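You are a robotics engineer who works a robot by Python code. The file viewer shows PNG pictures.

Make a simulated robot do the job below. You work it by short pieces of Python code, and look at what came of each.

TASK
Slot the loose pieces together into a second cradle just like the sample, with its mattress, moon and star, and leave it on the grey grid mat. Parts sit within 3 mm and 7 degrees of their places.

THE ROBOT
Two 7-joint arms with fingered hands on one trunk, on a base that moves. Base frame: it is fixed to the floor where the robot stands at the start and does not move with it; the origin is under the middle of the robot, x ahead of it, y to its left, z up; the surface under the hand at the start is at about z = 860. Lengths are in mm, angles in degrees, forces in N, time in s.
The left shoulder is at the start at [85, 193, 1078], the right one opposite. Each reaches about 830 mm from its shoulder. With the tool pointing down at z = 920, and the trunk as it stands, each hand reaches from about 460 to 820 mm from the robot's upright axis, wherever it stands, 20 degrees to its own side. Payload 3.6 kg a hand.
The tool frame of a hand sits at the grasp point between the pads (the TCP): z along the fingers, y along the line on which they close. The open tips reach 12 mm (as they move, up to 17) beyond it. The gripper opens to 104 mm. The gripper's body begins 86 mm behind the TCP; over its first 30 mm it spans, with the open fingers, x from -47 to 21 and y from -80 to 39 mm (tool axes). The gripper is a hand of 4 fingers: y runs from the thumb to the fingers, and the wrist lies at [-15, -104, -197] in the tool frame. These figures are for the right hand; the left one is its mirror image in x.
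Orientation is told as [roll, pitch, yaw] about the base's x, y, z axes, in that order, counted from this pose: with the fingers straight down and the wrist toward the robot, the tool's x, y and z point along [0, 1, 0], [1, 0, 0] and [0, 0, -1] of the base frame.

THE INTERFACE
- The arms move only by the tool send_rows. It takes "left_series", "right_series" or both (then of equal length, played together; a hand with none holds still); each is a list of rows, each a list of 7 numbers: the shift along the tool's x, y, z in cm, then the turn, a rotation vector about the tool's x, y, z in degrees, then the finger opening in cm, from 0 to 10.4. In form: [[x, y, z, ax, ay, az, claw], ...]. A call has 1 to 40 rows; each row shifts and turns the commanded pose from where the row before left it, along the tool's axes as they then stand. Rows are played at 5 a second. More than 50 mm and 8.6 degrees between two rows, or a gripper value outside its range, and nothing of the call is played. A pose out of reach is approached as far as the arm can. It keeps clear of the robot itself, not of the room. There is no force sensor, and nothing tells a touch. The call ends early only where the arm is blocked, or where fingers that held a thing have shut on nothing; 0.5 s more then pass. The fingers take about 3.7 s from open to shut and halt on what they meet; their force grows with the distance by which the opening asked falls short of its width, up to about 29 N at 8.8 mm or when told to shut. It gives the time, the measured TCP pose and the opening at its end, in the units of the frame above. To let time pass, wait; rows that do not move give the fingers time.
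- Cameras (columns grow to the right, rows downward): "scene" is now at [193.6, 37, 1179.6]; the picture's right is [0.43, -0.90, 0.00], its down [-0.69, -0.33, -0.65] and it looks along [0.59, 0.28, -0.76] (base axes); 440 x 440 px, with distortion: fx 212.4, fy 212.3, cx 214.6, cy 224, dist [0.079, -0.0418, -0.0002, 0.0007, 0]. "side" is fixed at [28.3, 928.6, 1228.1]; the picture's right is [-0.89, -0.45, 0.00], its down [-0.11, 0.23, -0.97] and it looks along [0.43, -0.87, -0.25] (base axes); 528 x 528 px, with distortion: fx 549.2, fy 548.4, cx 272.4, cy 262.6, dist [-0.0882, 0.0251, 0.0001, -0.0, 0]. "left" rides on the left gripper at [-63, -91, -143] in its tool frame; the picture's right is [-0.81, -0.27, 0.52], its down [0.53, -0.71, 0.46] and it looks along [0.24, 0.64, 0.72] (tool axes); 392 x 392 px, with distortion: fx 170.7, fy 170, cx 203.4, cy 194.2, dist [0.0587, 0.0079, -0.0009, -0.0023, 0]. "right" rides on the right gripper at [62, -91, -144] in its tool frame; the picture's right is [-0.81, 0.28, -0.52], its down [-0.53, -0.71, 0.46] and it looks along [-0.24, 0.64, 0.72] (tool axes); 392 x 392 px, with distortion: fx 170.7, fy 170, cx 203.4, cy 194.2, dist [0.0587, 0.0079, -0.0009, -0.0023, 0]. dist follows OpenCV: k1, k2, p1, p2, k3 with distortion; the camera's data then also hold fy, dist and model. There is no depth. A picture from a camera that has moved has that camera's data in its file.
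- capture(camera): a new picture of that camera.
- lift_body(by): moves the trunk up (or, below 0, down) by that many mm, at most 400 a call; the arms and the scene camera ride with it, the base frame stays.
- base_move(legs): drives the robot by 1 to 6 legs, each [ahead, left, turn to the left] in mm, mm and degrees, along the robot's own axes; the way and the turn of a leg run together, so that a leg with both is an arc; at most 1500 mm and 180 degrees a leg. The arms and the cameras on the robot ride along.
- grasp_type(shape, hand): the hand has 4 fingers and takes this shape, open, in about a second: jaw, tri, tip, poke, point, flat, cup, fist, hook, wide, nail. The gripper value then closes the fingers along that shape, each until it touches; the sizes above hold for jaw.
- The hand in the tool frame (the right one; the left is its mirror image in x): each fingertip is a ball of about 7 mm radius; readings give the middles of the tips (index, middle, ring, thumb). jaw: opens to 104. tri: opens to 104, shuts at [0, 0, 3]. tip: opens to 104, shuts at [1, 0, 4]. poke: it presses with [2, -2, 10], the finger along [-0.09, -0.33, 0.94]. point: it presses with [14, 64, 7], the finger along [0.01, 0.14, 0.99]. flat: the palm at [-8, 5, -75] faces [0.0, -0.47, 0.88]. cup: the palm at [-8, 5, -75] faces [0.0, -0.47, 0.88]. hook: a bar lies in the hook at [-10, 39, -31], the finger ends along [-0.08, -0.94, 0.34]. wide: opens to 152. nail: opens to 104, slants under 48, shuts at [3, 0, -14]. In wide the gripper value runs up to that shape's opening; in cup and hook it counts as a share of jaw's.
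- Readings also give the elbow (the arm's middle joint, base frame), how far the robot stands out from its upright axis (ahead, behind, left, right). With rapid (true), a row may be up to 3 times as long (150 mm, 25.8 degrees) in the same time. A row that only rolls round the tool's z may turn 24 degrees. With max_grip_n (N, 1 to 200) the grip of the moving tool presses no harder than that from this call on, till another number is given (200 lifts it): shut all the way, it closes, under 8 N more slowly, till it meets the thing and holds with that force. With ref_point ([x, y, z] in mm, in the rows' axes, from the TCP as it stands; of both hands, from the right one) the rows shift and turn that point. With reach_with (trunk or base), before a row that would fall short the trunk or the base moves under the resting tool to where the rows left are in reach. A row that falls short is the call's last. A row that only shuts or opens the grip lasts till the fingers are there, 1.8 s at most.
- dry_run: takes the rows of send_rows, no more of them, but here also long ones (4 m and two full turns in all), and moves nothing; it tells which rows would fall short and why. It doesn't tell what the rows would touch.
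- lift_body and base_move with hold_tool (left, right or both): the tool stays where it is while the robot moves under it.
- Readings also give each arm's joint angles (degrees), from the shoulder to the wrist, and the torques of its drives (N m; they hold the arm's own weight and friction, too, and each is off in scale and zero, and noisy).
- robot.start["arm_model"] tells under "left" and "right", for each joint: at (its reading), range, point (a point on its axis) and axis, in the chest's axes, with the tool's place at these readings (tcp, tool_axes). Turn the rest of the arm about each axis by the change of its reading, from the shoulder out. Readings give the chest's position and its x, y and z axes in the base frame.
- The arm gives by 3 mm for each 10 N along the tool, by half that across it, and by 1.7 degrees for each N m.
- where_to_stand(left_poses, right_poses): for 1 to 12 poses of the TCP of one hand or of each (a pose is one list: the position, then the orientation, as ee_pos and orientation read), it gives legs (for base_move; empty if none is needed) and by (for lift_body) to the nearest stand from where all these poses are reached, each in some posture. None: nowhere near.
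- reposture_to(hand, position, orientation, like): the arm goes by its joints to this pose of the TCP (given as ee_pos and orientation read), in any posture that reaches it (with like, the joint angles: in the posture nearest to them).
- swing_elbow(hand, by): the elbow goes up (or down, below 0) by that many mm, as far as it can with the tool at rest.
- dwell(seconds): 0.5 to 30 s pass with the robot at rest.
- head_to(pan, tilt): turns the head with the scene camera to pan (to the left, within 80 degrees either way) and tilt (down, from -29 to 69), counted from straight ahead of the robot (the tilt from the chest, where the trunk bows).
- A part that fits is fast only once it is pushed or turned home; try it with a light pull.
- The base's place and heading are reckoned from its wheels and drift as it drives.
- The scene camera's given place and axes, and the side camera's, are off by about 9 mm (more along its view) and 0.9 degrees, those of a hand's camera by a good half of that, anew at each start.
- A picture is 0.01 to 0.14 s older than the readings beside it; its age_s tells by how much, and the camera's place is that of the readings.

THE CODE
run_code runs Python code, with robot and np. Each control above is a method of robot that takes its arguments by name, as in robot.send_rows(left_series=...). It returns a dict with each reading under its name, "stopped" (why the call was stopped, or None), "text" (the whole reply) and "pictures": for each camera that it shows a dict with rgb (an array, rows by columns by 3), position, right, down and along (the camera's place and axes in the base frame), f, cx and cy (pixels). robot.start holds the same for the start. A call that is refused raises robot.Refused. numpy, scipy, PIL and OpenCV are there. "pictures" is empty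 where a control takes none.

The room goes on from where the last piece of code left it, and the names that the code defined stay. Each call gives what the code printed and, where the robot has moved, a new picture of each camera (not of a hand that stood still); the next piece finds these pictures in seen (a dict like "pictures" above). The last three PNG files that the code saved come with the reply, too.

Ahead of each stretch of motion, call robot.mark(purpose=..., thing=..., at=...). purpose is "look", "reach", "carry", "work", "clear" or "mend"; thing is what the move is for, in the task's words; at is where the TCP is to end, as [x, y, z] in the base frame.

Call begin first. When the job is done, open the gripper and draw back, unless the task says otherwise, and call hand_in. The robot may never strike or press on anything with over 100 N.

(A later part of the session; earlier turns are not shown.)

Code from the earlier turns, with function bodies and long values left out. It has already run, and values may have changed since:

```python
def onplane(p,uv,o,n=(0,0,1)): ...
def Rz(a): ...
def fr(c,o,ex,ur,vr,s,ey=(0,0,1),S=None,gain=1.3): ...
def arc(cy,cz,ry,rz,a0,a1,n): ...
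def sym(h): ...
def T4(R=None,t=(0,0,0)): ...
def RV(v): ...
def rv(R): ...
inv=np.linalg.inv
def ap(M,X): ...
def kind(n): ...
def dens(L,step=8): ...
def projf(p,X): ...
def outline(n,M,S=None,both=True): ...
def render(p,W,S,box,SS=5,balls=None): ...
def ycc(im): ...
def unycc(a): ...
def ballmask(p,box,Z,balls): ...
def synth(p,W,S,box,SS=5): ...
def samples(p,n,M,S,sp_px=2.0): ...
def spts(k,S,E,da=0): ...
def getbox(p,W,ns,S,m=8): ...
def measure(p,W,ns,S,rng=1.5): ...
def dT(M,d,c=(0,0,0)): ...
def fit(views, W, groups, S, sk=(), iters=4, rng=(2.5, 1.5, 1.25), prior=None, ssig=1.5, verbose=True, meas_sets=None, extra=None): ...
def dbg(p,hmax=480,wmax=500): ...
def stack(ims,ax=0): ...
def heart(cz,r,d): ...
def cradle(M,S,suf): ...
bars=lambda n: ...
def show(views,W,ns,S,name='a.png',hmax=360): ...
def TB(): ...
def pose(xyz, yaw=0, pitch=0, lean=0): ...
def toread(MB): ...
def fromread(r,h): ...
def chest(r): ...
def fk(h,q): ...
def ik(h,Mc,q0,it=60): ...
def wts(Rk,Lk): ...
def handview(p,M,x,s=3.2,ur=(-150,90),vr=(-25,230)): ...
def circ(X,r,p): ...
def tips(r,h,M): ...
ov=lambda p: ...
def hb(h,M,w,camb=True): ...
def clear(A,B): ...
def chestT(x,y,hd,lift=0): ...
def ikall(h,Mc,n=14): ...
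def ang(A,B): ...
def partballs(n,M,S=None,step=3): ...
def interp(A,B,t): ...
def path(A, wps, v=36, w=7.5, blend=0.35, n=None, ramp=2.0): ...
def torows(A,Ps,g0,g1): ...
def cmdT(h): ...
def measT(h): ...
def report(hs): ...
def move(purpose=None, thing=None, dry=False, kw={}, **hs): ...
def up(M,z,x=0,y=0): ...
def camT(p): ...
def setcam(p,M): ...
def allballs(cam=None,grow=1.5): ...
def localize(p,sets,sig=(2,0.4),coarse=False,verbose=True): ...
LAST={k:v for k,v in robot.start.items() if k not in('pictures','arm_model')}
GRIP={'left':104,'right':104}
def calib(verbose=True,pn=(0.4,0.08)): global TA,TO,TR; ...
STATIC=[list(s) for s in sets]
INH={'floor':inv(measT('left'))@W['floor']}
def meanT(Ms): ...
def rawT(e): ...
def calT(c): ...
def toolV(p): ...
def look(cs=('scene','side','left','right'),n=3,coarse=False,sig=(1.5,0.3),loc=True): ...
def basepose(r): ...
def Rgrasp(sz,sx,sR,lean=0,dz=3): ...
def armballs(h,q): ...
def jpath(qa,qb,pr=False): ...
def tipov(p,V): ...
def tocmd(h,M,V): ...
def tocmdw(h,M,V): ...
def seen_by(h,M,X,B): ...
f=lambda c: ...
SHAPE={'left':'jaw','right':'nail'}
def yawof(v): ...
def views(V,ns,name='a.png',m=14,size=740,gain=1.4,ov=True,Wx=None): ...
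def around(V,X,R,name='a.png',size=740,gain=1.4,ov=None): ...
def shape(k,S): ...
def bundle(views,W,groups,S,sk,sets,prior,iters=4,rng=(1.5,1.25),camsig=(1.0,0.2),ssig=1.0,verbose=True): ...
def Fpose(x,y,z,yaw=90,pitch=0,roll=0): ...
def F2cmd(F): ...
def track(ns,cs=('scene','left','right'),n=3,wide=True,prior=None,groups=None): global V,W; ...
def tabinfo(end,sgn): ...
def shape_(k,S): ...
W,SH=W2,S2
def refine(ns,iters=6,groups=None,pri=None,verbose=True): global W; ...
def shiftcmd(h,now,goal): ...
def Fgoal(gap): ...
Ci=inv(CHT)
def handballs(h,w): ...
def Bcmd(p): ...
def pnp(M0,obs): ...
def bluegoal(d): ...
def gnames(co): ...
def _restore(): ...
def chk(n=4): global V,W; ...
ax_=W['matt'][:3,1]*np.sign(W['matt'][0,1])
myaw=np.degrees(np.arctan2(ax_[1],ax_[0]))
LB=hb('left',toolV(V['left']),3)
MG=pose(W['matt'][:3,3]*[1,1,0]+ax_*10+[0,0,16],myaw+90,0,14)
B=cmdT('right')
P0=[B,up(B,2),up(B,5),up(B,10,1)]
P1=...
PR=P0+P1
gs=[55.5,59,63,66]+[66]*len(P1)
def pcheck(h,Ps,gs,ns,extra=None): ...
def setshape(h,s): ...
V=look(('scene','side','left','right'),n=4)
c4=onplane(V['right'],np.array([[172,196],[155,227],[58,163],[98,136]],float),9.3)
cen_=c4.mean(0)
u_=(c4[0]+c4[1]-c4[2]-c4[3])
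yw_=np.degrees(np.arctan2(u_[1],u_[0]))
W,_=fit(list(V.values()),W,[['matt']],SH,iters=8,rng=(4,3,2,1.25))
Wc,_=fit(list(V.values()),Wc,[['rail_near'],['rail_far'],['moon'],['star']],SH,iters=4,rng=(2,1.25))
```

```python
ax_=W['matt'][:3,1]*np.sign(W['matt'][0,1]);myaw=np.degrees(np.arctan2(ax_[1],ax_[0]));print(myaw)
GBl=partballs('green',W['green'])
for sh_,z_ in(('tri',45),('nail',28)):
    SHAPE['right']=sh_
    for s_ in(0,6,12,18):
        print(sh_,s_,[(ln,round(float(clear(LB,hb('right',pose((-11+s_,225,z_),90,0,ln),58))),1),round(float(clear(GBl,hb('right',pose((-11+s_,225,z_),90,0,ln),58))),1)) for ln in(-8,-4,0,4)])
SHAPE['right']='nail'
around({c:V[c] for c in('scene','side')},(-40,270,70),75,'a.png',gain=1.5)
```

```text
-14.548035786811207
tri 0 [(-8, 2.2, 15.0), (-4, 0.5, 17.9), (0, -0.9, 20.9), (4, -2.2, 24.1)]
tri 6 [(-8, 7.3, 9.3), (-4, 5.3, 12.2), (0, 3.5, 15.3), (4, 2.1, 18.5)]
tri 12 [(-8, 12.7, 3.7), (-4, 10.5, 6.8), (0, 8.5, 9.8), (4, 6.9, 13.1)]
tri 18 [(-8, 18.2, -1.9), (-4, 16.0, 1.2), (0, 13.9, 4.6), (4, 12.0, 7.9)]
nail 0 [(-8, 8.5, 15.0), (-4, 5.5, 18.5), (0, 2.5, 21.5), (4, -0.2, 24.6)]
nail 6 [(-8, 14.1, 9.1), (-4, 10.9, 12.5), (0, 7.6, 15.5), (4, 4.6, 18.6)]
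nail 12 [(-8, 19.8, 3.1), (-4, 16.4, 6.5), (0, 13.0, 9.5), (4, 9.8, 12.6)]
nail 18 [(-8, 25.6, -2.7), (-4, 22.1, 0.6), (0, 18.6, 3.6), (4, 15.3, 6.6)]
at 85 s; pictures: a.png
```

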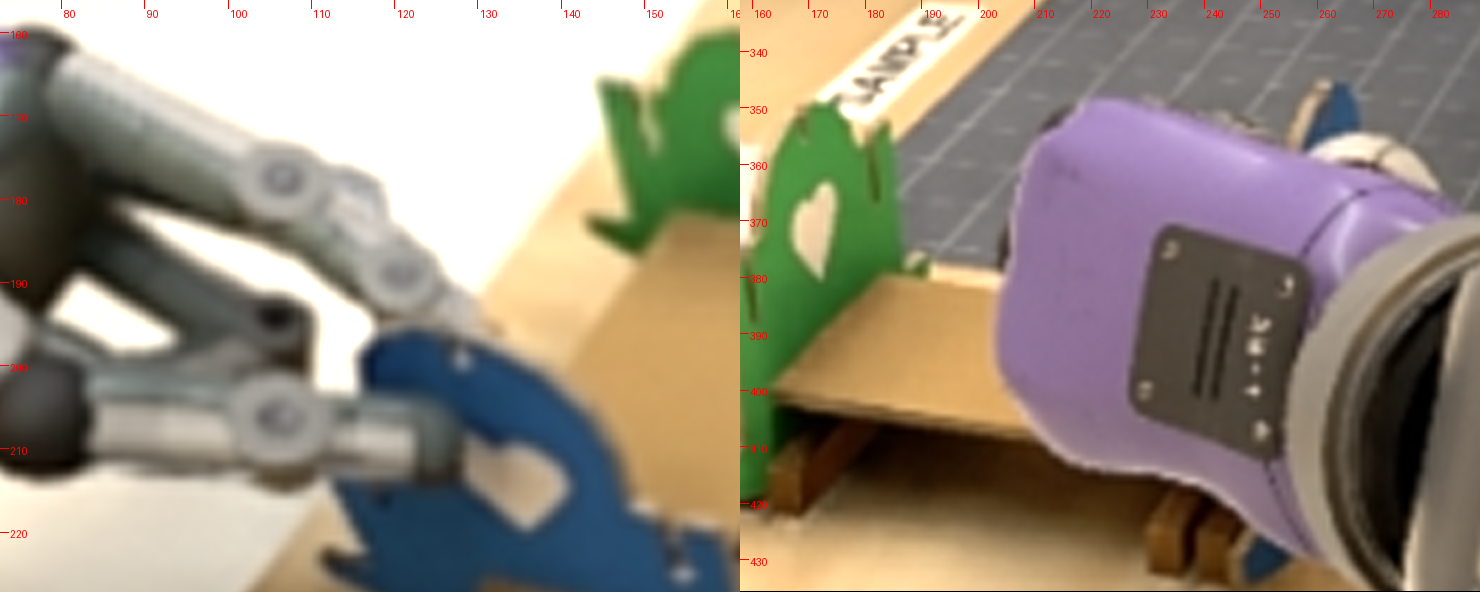

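```python
MG=pose(W['matt'][:3,3]*[1,1,0]+ax_*11+[0,0,18],myaw+90,0,0)
robot.mark(purpose='reach',thing='mattress',at=[float(x) for x in (TB()@MG)[:3,3]])
setshape('right','tri')
P1=path(cmdT('right'),[up(MG,26,8,-4),up(MG,14)],v=[20,10],n=8)
r=move('reach','mattress',right=(P1,60))
V=look(('scene','side','right'),n=4)
refine(['matt'])
print(LAST['right_fingertips']);tp=tips(LAST,'right',toolV(V['right']));print(tp);print('in matt',ap(inv(W['matt']),tp))
around(V,MG[:3,3],70,'a.png',gain=1.3)
```

```text
tri t 85.8 None 92.7 [[8.1, 58.7, 3.3], [-9.2, 50.2, 4.0], [-25.5, -7.1, -54.4], [0.9, -58.5, 2.9]]
rows 8 t 87.9 stopped None
right at [156.9  120.22  33.41] meas-cmd [ 1.3  -1.28  1.38] [-0.12 -0.07  0.1 ] grip 60.0 q [123.  -6. -82.  45. 106. -65. -40.]
 loc scene 223 1465 d [ 0.68  0.1  -0.26  0.03 -0.06  0.01] sd [0.12 0.12 0.08 0.02 0.02 0.01] med 0.18
 loc right 49 375 d [-0.7  -0.84  0.75  0.01  0.06  0.01] sd [0.13 0.09 0.05 0.02 0.03 0.01] med 0.16
   tool by sight [156.47 121.34  32.98] - cmd [ 0.86 -0.17  0.96] [-0.09 -0.11  0.07]
   [('scene', 223, 66, 0.09), ('side', 100, 65, 0.11), ('right', 49, 105, 0.12)] last 0.03
   matt t [144.44 124.43   5.48] rv [ 58.31 -75.42  58.4 ] d [-0.52  0.16  0.28 -0.79  0.39 -0.09] sd [0.1  0.09 0.11 0.25 0.19 0.16]
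[[8.9, 37.5, 4.2], [-9.1, 36.7, 3.7], [-25.5, -7.1, -54.4], [0.5, -37.5, 3.3]]
[[157.2  159.92  28.59]
 [174.43 154.65  29.12]
 [179.32 108.17  87.24]
 [146.62  85.19  29.52]]
in matt [[ 23.23  -3.36 -37.5 ]
 [ 23.77 -21.36 -36.76]
 [ 81.79 -37.77   7.14]
 [ 23.95 -12.01  37.47]]
at 88 s; pictures: scene, right, side, a.png
```

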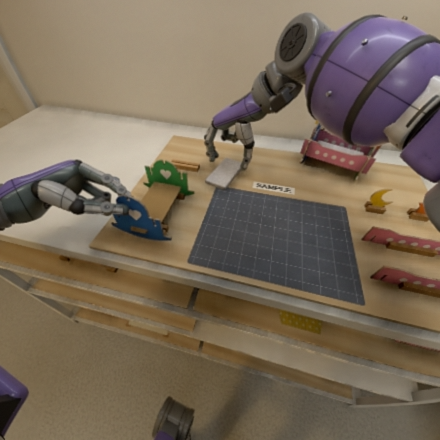

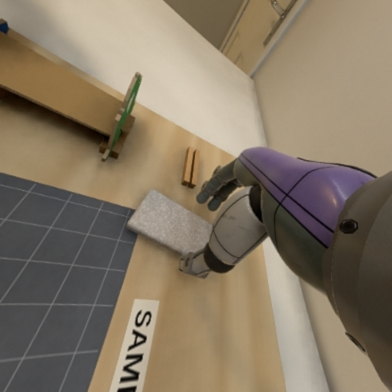

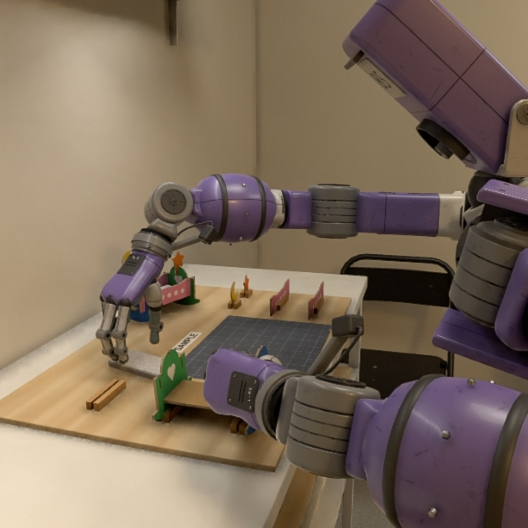

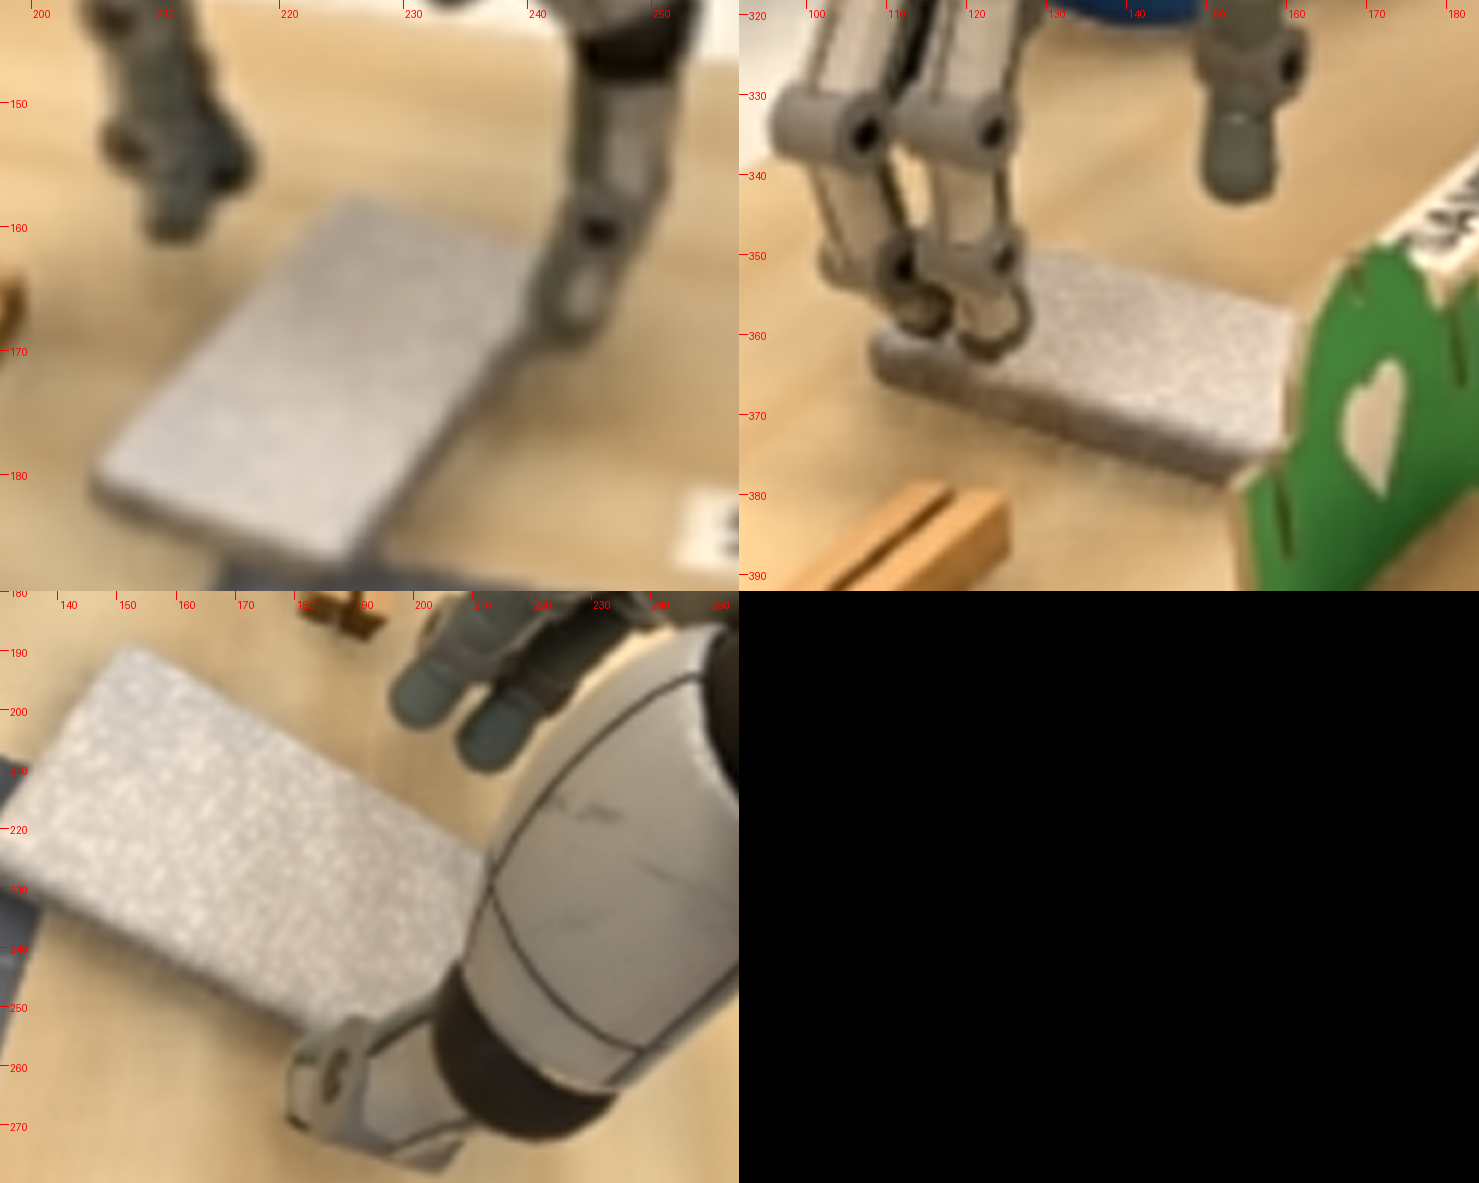

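```python
A=cmdT('right');Mg=up(A@T4(RV([-0.6,0,0]),(0,0,0)),-21.6,-1,0.25)
r=move('reach','mattress',right=(path(A,[Mg],n=4),60))
r=move('reach','mattress',right=([Mg],0),kw=dict(max_grip_n=5))
print(LAST['right_fingertips'])
assert 44<LAST['right_grip_width']<52
r=move('carry','mattress',right=([up(Mg,z_) for z_ in(1.5,5,12,22,30)],0),kw=dict(max_grip_n=5))
print(LAST['right_fingertips'])
W['matt']=up(W['matt'],30)
track(['matt'],cs=('scene','side','right'))
INH['matt']=inv(toolV(V['right']))@W['matt'];print(INH['matt'])
print('in matt',ap(inv(INH['matt']),LAST['right_fingertips']))
views(V,['matt'],'a.png',m=15,gain=1.2)
```

```text
rows 4 t 89.0 stopped None
right at [157.05 121.52  11.91] meas-cmd [ 2.44 -0.24  1.48] [-0.24  0.27  0.3 ] grip 60.0 q [120.  -6. -82.  45. 106. -64. -40.]
rows 1 t 90.3 stopped None
right at [157.11 121.3   12.01] meas-cmd [ 2.5  -0.45  1.58] [-0.24  0.27  0.3 ] grip 47.5 q [120.  -6. -82.  45. 106. -64. -40.]
[[8.9, 31.0, 4.1], [-9.6, 31.1, 4.2], [-24.8, -7.1, -59.2], [0.6, -32.6, 3.1]]
rows 5 t 91.7 stopped None
right at [156.65 120.47  40.61] meas-cmd [ 2.04 -1.28  0.18] [-0.24  0.27  0.3 ] grip 47.5 q [123.  -6. -81.  45. 106. -66. -39.]
[[8.9, 31.0, 4.1], [-9.1, 30.3, 4.4], [-25.7, -6.6, -64.7], [0.3, -33.2, 2.9]]
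 loc scene 225 1577 d [ 0.7   0.09 -0.21  0.03 -0.06  0.01] sd [0.12 0.11 0.08 0.01 0.01 0.01] med 0.18
 loc right 52 372 d [-0.99 -1.76 -0.03  0.03  0.2   0.16] sd [0.13 0.09 0.05 0.02 0.03 0.01] med 0.15
   tool by sight [155.63 121.96  41.23] - cmd [1.03 0.2  0.81] [-0.09  0.2   0.1 ]
  views [('scene', 54, 0.12), ('side', 53, 0.15), ('right', 101, 0.13)] last step 0.03
   matt t [144.08 123.53  34.74] rv [ 58.31 -76.29  58.1 ] d [-0.36 -0.89 -0.74  0.57 -0.46 -0.34] sd [0.1  0.11 0.13 0.23 0.2  0.19]
[[ 0.01  1.    0.01 11.57]
 [-0.    0.01 -1.   -1.41]
 [-1.    0.01  0.    6.52]
 [ 0.    0.    0.    1.  ]]
in matt [[  2.37  -2.38 -32.43]
 [  1.94 -20.38 -31.9 ]
 [ 70.95 -37.83   4.78]
 [  3.56 -11.59  31.68]]
at 92 s; pictures: scene, right, side, a.png
```

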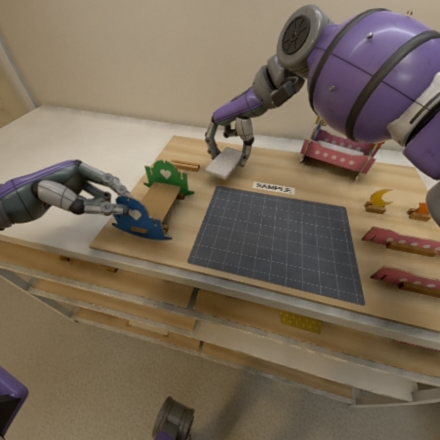

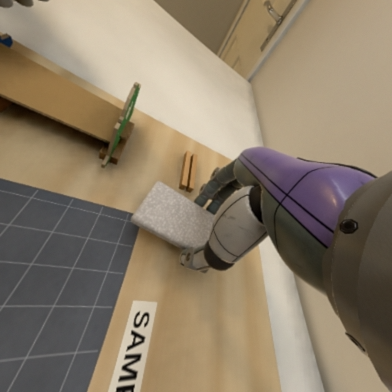

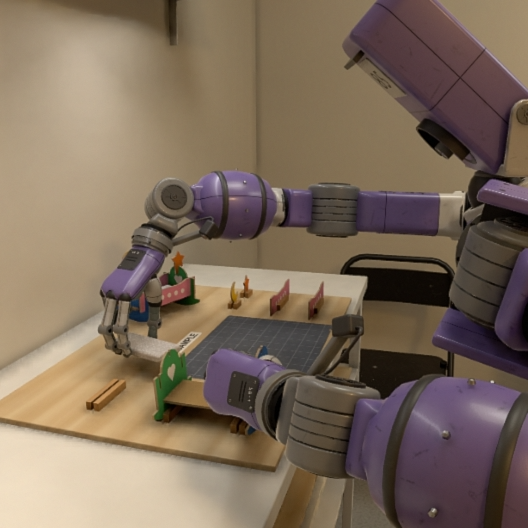

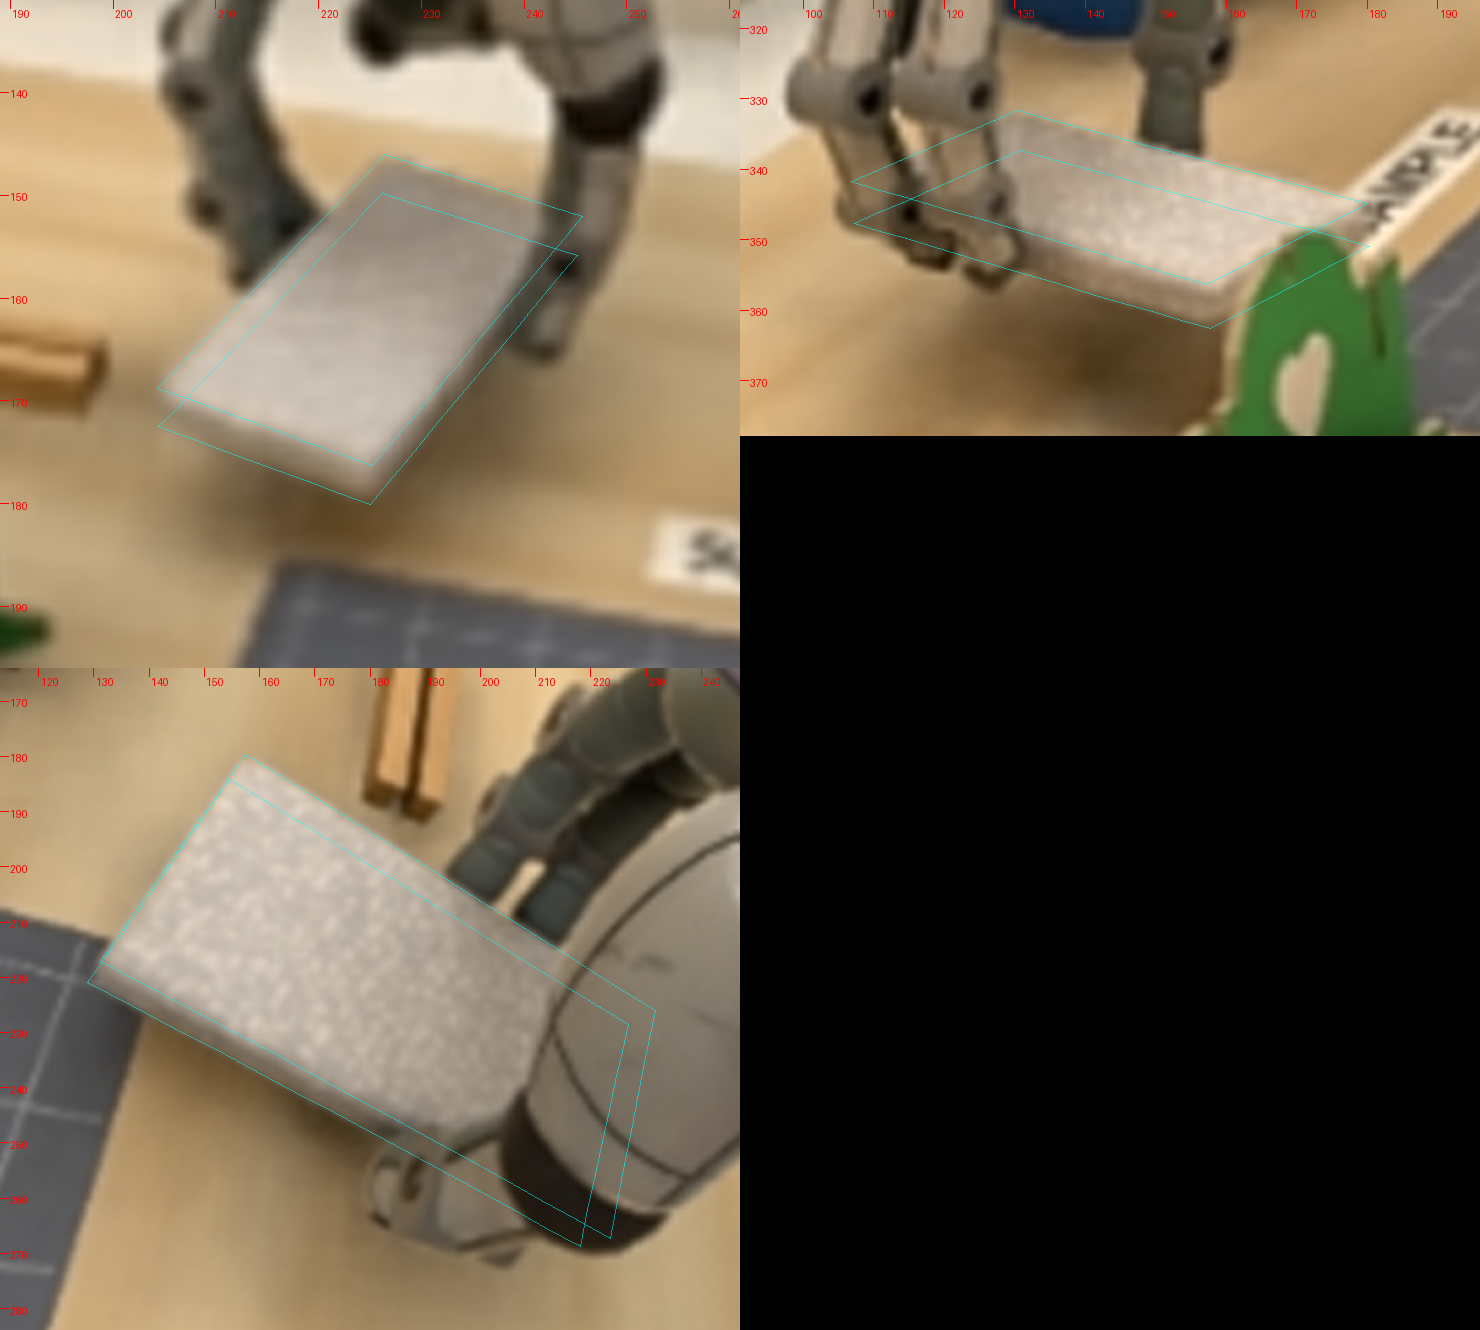

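```python
def mattgoal(dz=0):
    Fm=W['floor'];yw=np.degrees(np.arctan2(-Fm[1,1],-Fm[0,1]))
    R=Rz(yw)@np.array([[0,-1,0],[0,0,-1],[1,0,0.]])
    return T4(R,Fm[:3,3]+[0,0,1.55+SH['mt']/2+dz])
MP=mattgoal()@inv(INH['matt']);print(MP[:3,3],rv(MP@inv(pose((0,0,0),90))))
MPc=up(MP,-0.5,-0.8,0.5)
A=cmdT('right')
P1=path(A,[up(interp(A,MPc,0.8),10,10,-95),up(MPc,10,0,-100),up(MPc,10,0,-60),up(MPc,5)],v=[30,24,20,18],blend=0.45)
pcheck('right',P1,48,['blue','green','floor'],LB)
print([round(float(min(clear(partballs('matt',M@INH['matt'],step=5),partballs(n,W[n],step=4)) for n in('blue','green','floor'))),1) for M in P1])
```

```text
[  0.91 226.45  38.77] [-0.05  0.42  0.11]
[147. 121.  41.] [117.  -5. -69.  50.  92. -71. -36.] e0.0 m18 {}
[125. 119.  43.] [116.  -2. -69.  59.  92. -72. -33.] e0.0 m21 {}
[ 95. 116.  45.] [115.   2. -70.  69.  93. -72. -30.] e0.0 m25 {}
[ 65. 113.  47.] [115.   6. -70.  77.  93. -73. -27.] e0.0 m29 {'green': 23.1}
[ 38. 114.  48.] [114.   8. -71.  84.  94. -73. -25.] e0.0 m31 {'green': 21.7}
[ 15. 121.  48.] [114.   8. -72.  89.  94. -72. -22.] e0.0 m31 {}
[  2. 135.  48.] [115.   7. -72.  91.  93. -72. -20.] e0.0 m30 {}
[  0. 154.  48.] [115.   4. -73.  89.  93. -71. -19.] e0.0 m27 {'green': 21.3, 'floor': 12.5}
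[  0. 173.  48.] [116.   1. -74.  86.  92. -70. -19.] e0.0 m24 {'green': 14.4, 'floor': 9.0}
[  0. 191.  46.] [116.  -2. -75.  83.  92. -69. -18.] e0.0 m21 {'green': 9.1, 'floor': 7.4}
[  0. 209.  45.] [117.  -5. -75.  80.  92. -68. -18.] e0.0 m18 {'green': 8.4, 'floor': 5.9, 'other': 19.0}
[  0. 222.  44.] [117.  -7. -76.  78.  92. -68. -18.] e0.0 m16 {'green': 9.3, 'floor': 4.7, 'other': 11.2}
[  0. 227.  43.] [117.  -8. -76.  77.  92. -68. -18.] e0.0 m15 {'green': 10.4, 'floor': 4.8, 'other': 9.2}
[43.0, 24.3, 23.1, 31.8, 34.1, 28.2, 19.7, 8.1, 6.9, 6.7, 6.0, 4.7, 4.3]
at 92 s; pictures: none, as the robot has not moved
```

```python
r=move('carry','mattress',right=(P1,0),kw=dict(max_grip_n=5))
V=look(('scene','side','left','right'),n=4)
W['matt']=toolV(V['right'])@INH['matt']
W,_=fit(list(V.values()),W,[['matt']],SH,iters=6,rng=(3,2,1.25),prior={'matt':[1,1,1,1.5,1.5,1.5]})
refine(['matt','blue','green','floor'],pri={'matt':[1,1,1,1,1,1],'floor':[.3,.3,.3,.3,.3,.3]})
INH['matt']=inv(toolV(V['right']))@W['matt'];print(INH['matt'][:3,3])
Gm=mattgoal();print('to go',Gm[:3,3]-W['matt'][:3,3],rv(Gm@inv(W['matt'])))
views(V,['matt','floor'],'a.png',m=15,gain=1.4)
```

```text
rows 13 t 94.8 stopped None
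right at [  1.78 225.3   44.31] meas-cmd [ 1.68 -1.65  1.04] [-0.05  0.18 -0.16] grip 47.5 q [125.  -7. -85.  77. 102. -60. -20.]
 loc scene 213 979 d [ 0.48  0.16 -0.18  0.04 -0.04  0.01] sd [0.17 0.15 0.1  0.02 0.02 0.01] med 0.19
 loc left 107 1034 d [ 0.33 -1.36 -1.29 -0.17 -0.1  -0.07] sd [0.14 0.17 0.14 0.02 0.02 0.02] med 0.16
   tool by sight [-70.33 238.69  78.86] - cmd [-0.87  0.2   1.35] [ 0.3   0.06 -0.04]
 loc right 22 241 d [ 0.19 -0.32  0.64  0.07 -0.01  0.16] sd [0.29 0.31 0.15 0.08 0.06 0.05] med 0.14
   tool by sight [  1.69 226.16  44.1 ] - cmd [ 1.59 -0.79  0.84] [ 0.04  0.32 -0.23]
  views [('scene', 33, 0.12), ('side', 13, 0.35), ('right', 92, 0.11)] last step 0.02
   matt t [-10.11 224.92  37.61] rv [ 69.75 -70.93  68.09] d [-0.15  0.14 -0.12  1.5  -0.51 -0.13] sd [0.09 0.21 0.37 0.46 0.36 0.22]
   [('scene', 212, 270, 0.08), ('side', 70, 157, 0.1), ('left', 107, 97, 0.07), ('right', 25, 441, 0.09)] last 0.03
   matt t [-10.16 225.05  37.24] rv [ 70.04 -71.5   67.92] d [-0.06  0.13 -0.38  0.57 -0.19 -0.04] sd [0.09 0.2  0.34 0.42 0.34 0.2 ]
   blue t [-71.53 225.55   1.24] rv [-0.06  0.22 -1.48] d [ 0.66 -0.61  0.68 -0.76 -0.51 -0.25] sd [0.07 0.18 0.09 0.15 0.05 0.07]
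   green t [ 47.32 224.6    0.43] rv [-0.01  2.86 -0.08] d [-0.35 -0.22  0.58 -0.08  0.08 -0.14] sd [0.12 0.15 0.14 0.15 0.13 0.12]
   floor t [-11.13 225.29  26.28] rv [ 69.29 -69.61  68.6 ] d [-0.43  0.28  0.35  0.02  0.38 -0.05] sd [0.12 0.12 0.13 0.26 0.16 0.14]
[11.67 -1.14  6.95]
to go [-0.97  0.25 -4.55] [-2.11  0.38  0.35]
at 95 s; pictures: scene, right, side, a.png
```

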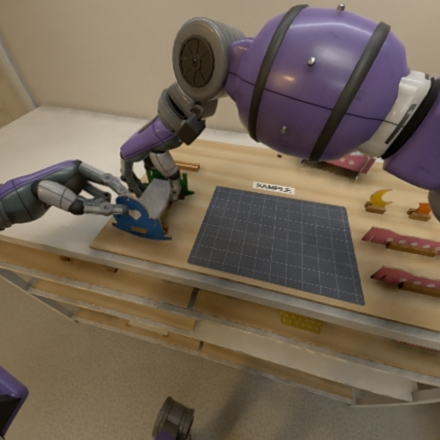

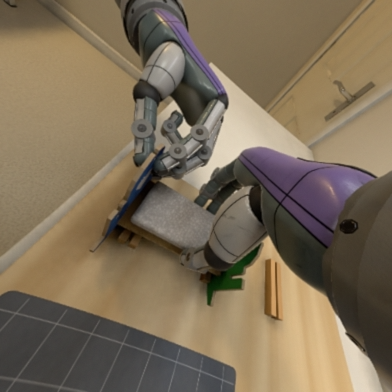

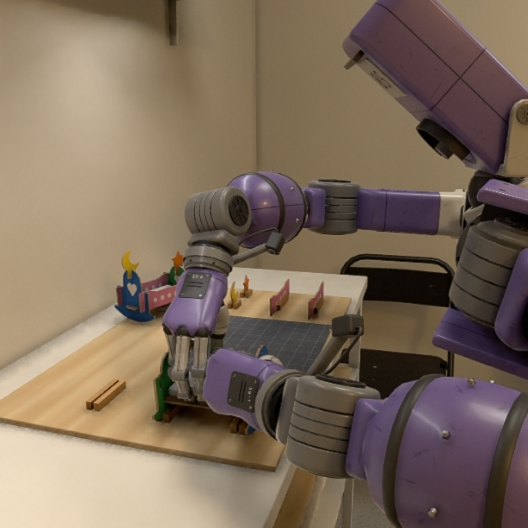

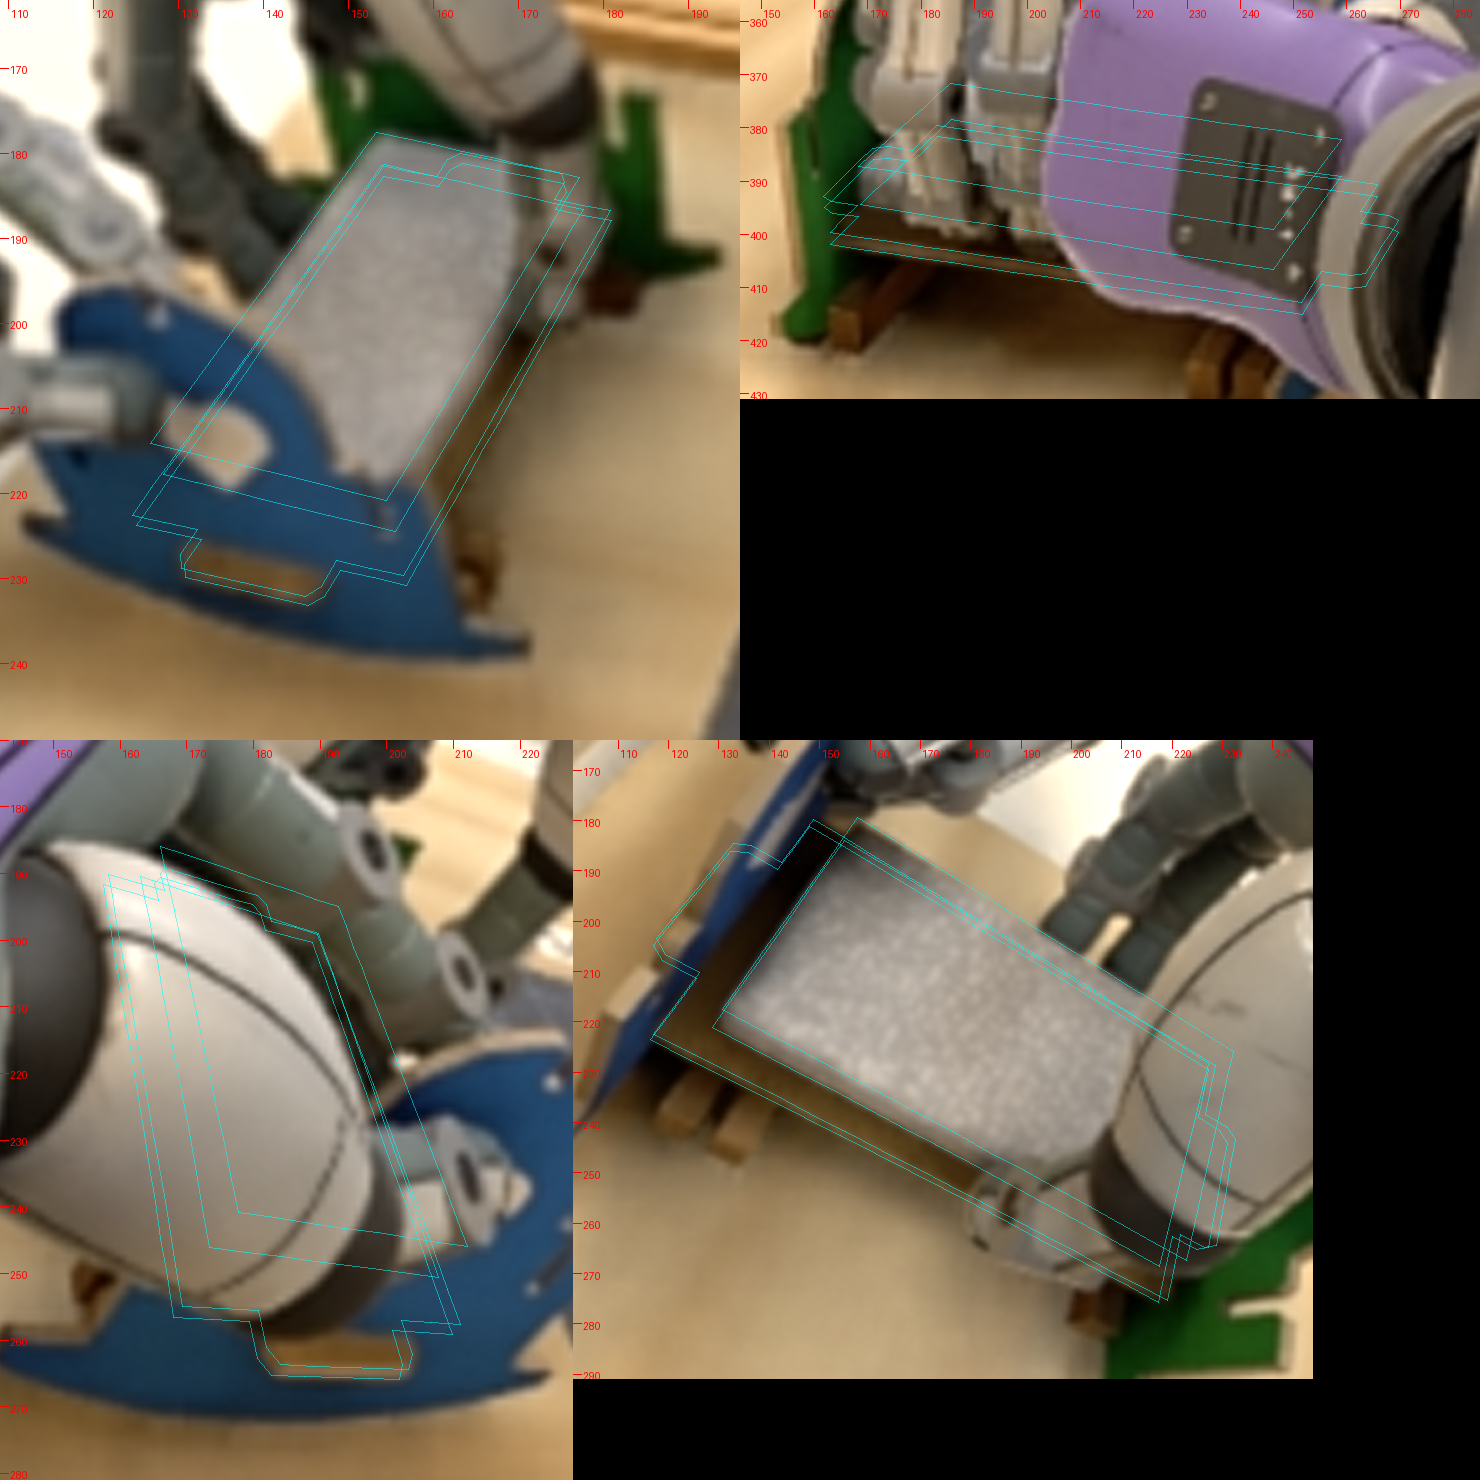

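```python
A=cmdT('right');Mg=up(T4(RV([-1.0,0.2,0.3])@A[:3,:3],A[:3,3]),-5.2,-1.4,0.1)
r=move('carry','mattress',right=(path(A,[Mg],n=3,ramp=1),0),kw=dict(max_grip_n=5))
r=move('clear','mattress',right=([Mg],60))
W['matt']=mattgoal()
V=look(('scene','side','left','right'),n=4)
W,_=fit(list(V.values()),W,[['matt']],SH,iters=6,rng=(3,2,1.25),prior={'matt':[2,2,.5,.7,.7,2]})
refine(['matt','blue','green','floor'],pri={'matt':[1,1,.5,.5,.5,1],'floor':[.5,.5,.5,.4,.4,.4]})
Gm=mattgoal();print('to go',Gm[:3,3]-W['matt'][:3,3],rv(Gm@inv(W['matt'])))
views(V,['matt','floor'],'a.png',m=15,gain=1.4)
```

```text
rows 3 t 95.7 stopped None
right at [  1.58 226.36  40.31] meas-cmd [ 2.87 -0.69  2.24] [ 0.25 -0.22  0.04] grip 47.5 q [125.  -7. -86.  76. 102. -60. -20.]
rows 1 t 96.9 stopped None
right at [  1.4  226.49  40.21] meas-cmd [ 2.69 -0.56  2.14] [ 0.15 -0.22  0.04] grip 60.8 q [125.  -7. -86.  76. 102. -60. -20.]
 loc scene 212 951 d [ 0.46  0.15 -0.12  0.03 -0.03  0.  ] sd [0.18 0.16 0.1  0.02 0.02 0.01] med 0.19
 loc left 102 1038 d [ 0.32 -1.35 -1.32 -0.16 -0.1  -0.07] sd [0.14 0.16 0.14 0.02 0.02 0.02] med 0.16
   tool by sight [-70.32 238.73  78.89] - cmd [-0.86  0.24  1.37] [ 0.3   0.05 -0.03]
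 loc right 20 249 d [-1.19  0.02  0.78 -0.06  0.03  0.1 ] sd [0.29 0.31 0.15 0.09 0.06 0.05] med 0.15
   tool by sight [  0.73 226.5   38.97] - cmd [ 2.03 -0.55  0.91] [ 0.13 -0.19 -0.07]
  views [('scene', 38, 0.16), ('side', 14, 0.39), ('right', 98, 0.14)] last step 0.04
   matt t [-10.79 225.55  33.12] rv [ 69.54 -70.76  68.84] d [ 0.34  0.26  0.43  1.15 -0.58  0.05] sd [0.1  0.18 0.3  0.37 0.33 0.21]
   [('scene', 211, 275, 0.07), ('side', 68, 122, 0.11), ('left', 103, 97, 0.06), ('right', 24, 463, 0.08)] last 0.02
   matt t [-11.01 225.42  33.28] rv [ 69.91 -70.96  68.71] d [-0.22 -0.13  0.16  0.38  0.03  0.11] sd [0.1  0.16 0.27 0.31 0.27 0.18]
   blue t [-71.65 225.58   1.24] rv [-0.09  0.29 -1.67] d [-0.13  0.03  0.   -0.04  0.07 -0.18] sd [0.07 0.18 0.09 0.15 0.05 0.06]
   green t [ 47.12 224.62   0.51] rv [-0.06  2.96 -0.01] d [-0.2   0.02  0.08 -0.05  0.1   0.07] sd [0.11 0.14 0.14 0.14 0.13 0.12]
   floor t [-11.34 225.32  26.39] rv [ 69.35 -69.42  68.24] d [-0.21  0.03  0.11  0.    0.35 -0.14] sd [0.11 0.16 0.2  0.34 0.19 0.17]
to go [-0.33 -0.1  -0.48] [-1.53  0.55 -0.29]
at 97 s; pictures: scene, right, side, a.png
```

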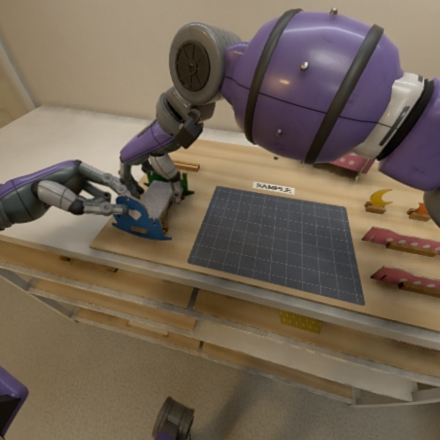

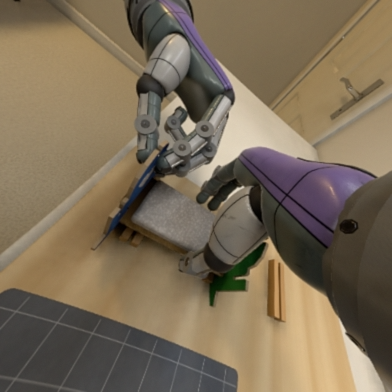

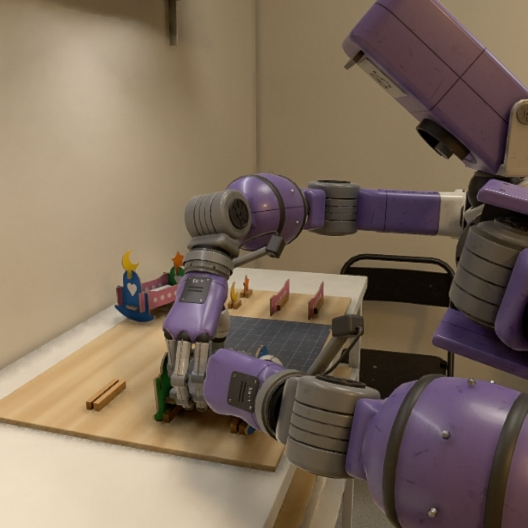

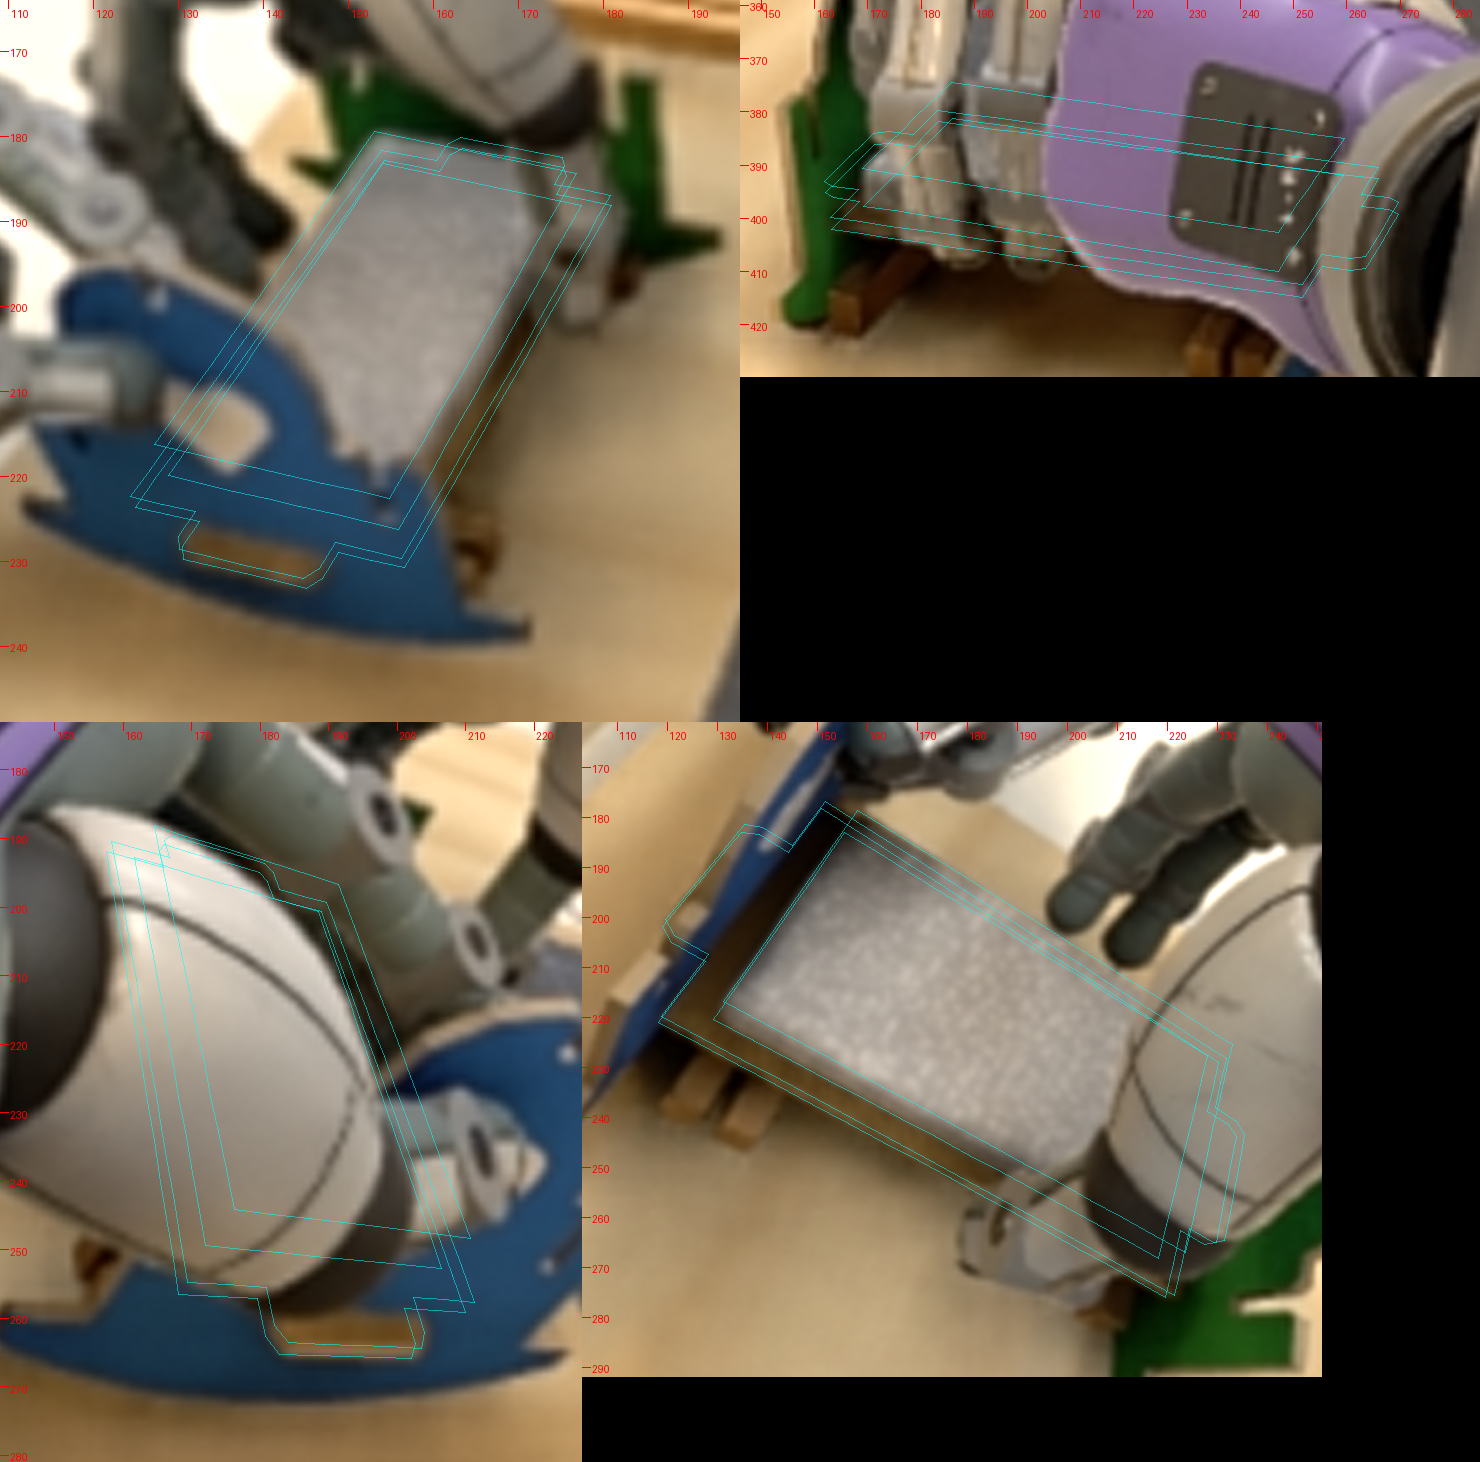

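```python
A=cmdT('right')
RG=pose((W['rail_near'][0,3]+0.8,W['rail_near'][1,3],26.3),0,0,0)
P1=path(A,[up(A,20,0,-2),pose((0,140,66),86),pose((-10,-20,80),45),pose((-45,-205,68),3),up(RG,13)],v=[12,32,42,42,18],w=8)
gs=[60]*4+[24]*(len(P1)-4)
pcheck('right',P1,np.maximum(24,60-np.maximum(0,np.arange(len(P1))-4)*5),['blue','green','floor','matt','rail_near','rail_far','moon'],LB)
r=robot.dry_run(right_series=torows(A,P1,60,gs));print(r['text'])
```

```text
[ -1. 227.  41.] [117.  -8. -77.  77.  92. -68. -18.] e0.0 m15 {'green': 10.6, 'floor': 4.6, 'matt': 2.3, 'other': 7.1}
[ -1. 226.  50.] [118.  -8. -76.  77.  93. -69. -18.] e0.0 m15 {'green': 13.1, 'floor': 11.5, 'matt': 5.9, 'other': 4.9}
[ -1. 215.  59.] [119.  -6. -75.  79.  93. -69. -17.] e0.0 m17 {'green': 15.1, 'floor': 18.7, 'matt': 7.7, 'other': 11.8}
[ -1. 185.  62.] [118.  -1. -74.  85.  92. -70. -15.] e0.0 m22 {'green': 18.2, 'floor': 22.4, 'matt': 11.9}
[ -0. 154.  65.] [117.   5. -73.  91.  92. -71. -13.] e0.0 m28 {'matt': 17.3}
[ -1. 123.  67.] [117.  11. -72.  97.  90. -71.  -8.] e0.0 m34 {}
[-3. 93. 70.] [117.  16. -71. 104.  86. -71.   1.] e0.0 m39 {}
[-5. 62. 73.] [117.  22. -71. 110.  83. -71.  10.] e0.0 m34 {}
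[-7. 32. 75.] [117.  28. -71. 115.  81. -72.  18.] e0.0 m29 {}
[-9.  0. 77.] [118.  33. -71. 119.  78. -73.  25.] e0.0 m25 {}
[-13. -32.  78.] [118.  39. -71. 124.  76. -74.  32.] e0.0 m20 {}
[-19. -65.  77.] [119.  45. -71. 128.  74. -75.  38.] e0.0 m16 {}
[-25. -99.  75.] [118.  51. -70. 131.  73. -76.  43.] e0.0 m13 {}
[ -32. -134.   73.] [118.  57. -70. 134.  71. -78.  48.] e0.0 m10 {}
[ -38. -168.   70.] [117.  62. -69. 136.  70. -79.  52.] e0.0 m8 {'rail_near': 22.8}
[ -44. -199.   66.] [115.  67. -68. 137.  68. -80.  55.] e0.0 m7 {}
[ -48. -213.   54.] [112.  70. -68. 138.  66. -80.  56.] e0.0 m6 {'rail_near': 17.4}
[ -51. -220.   43.] [110.  71. -67. 139.  63. -79.  57.] e0.0 m5 {'rail_near': 11.5}
[ -51. -222.   39.] [109.  71. -67. 139.  63. -78.  57.] e0.0 m5 {'rail_near': 10.7}
every row is in reach
right fingertips at the last pose, as now bent (base frame): [[451.0, -35.0, 905.0], [454.0, -51.0, 905.0], [414.0, -76.0, 966.0], [379.0, -58.0, 906.0]]
at 97 s; pictures: scene, side
```

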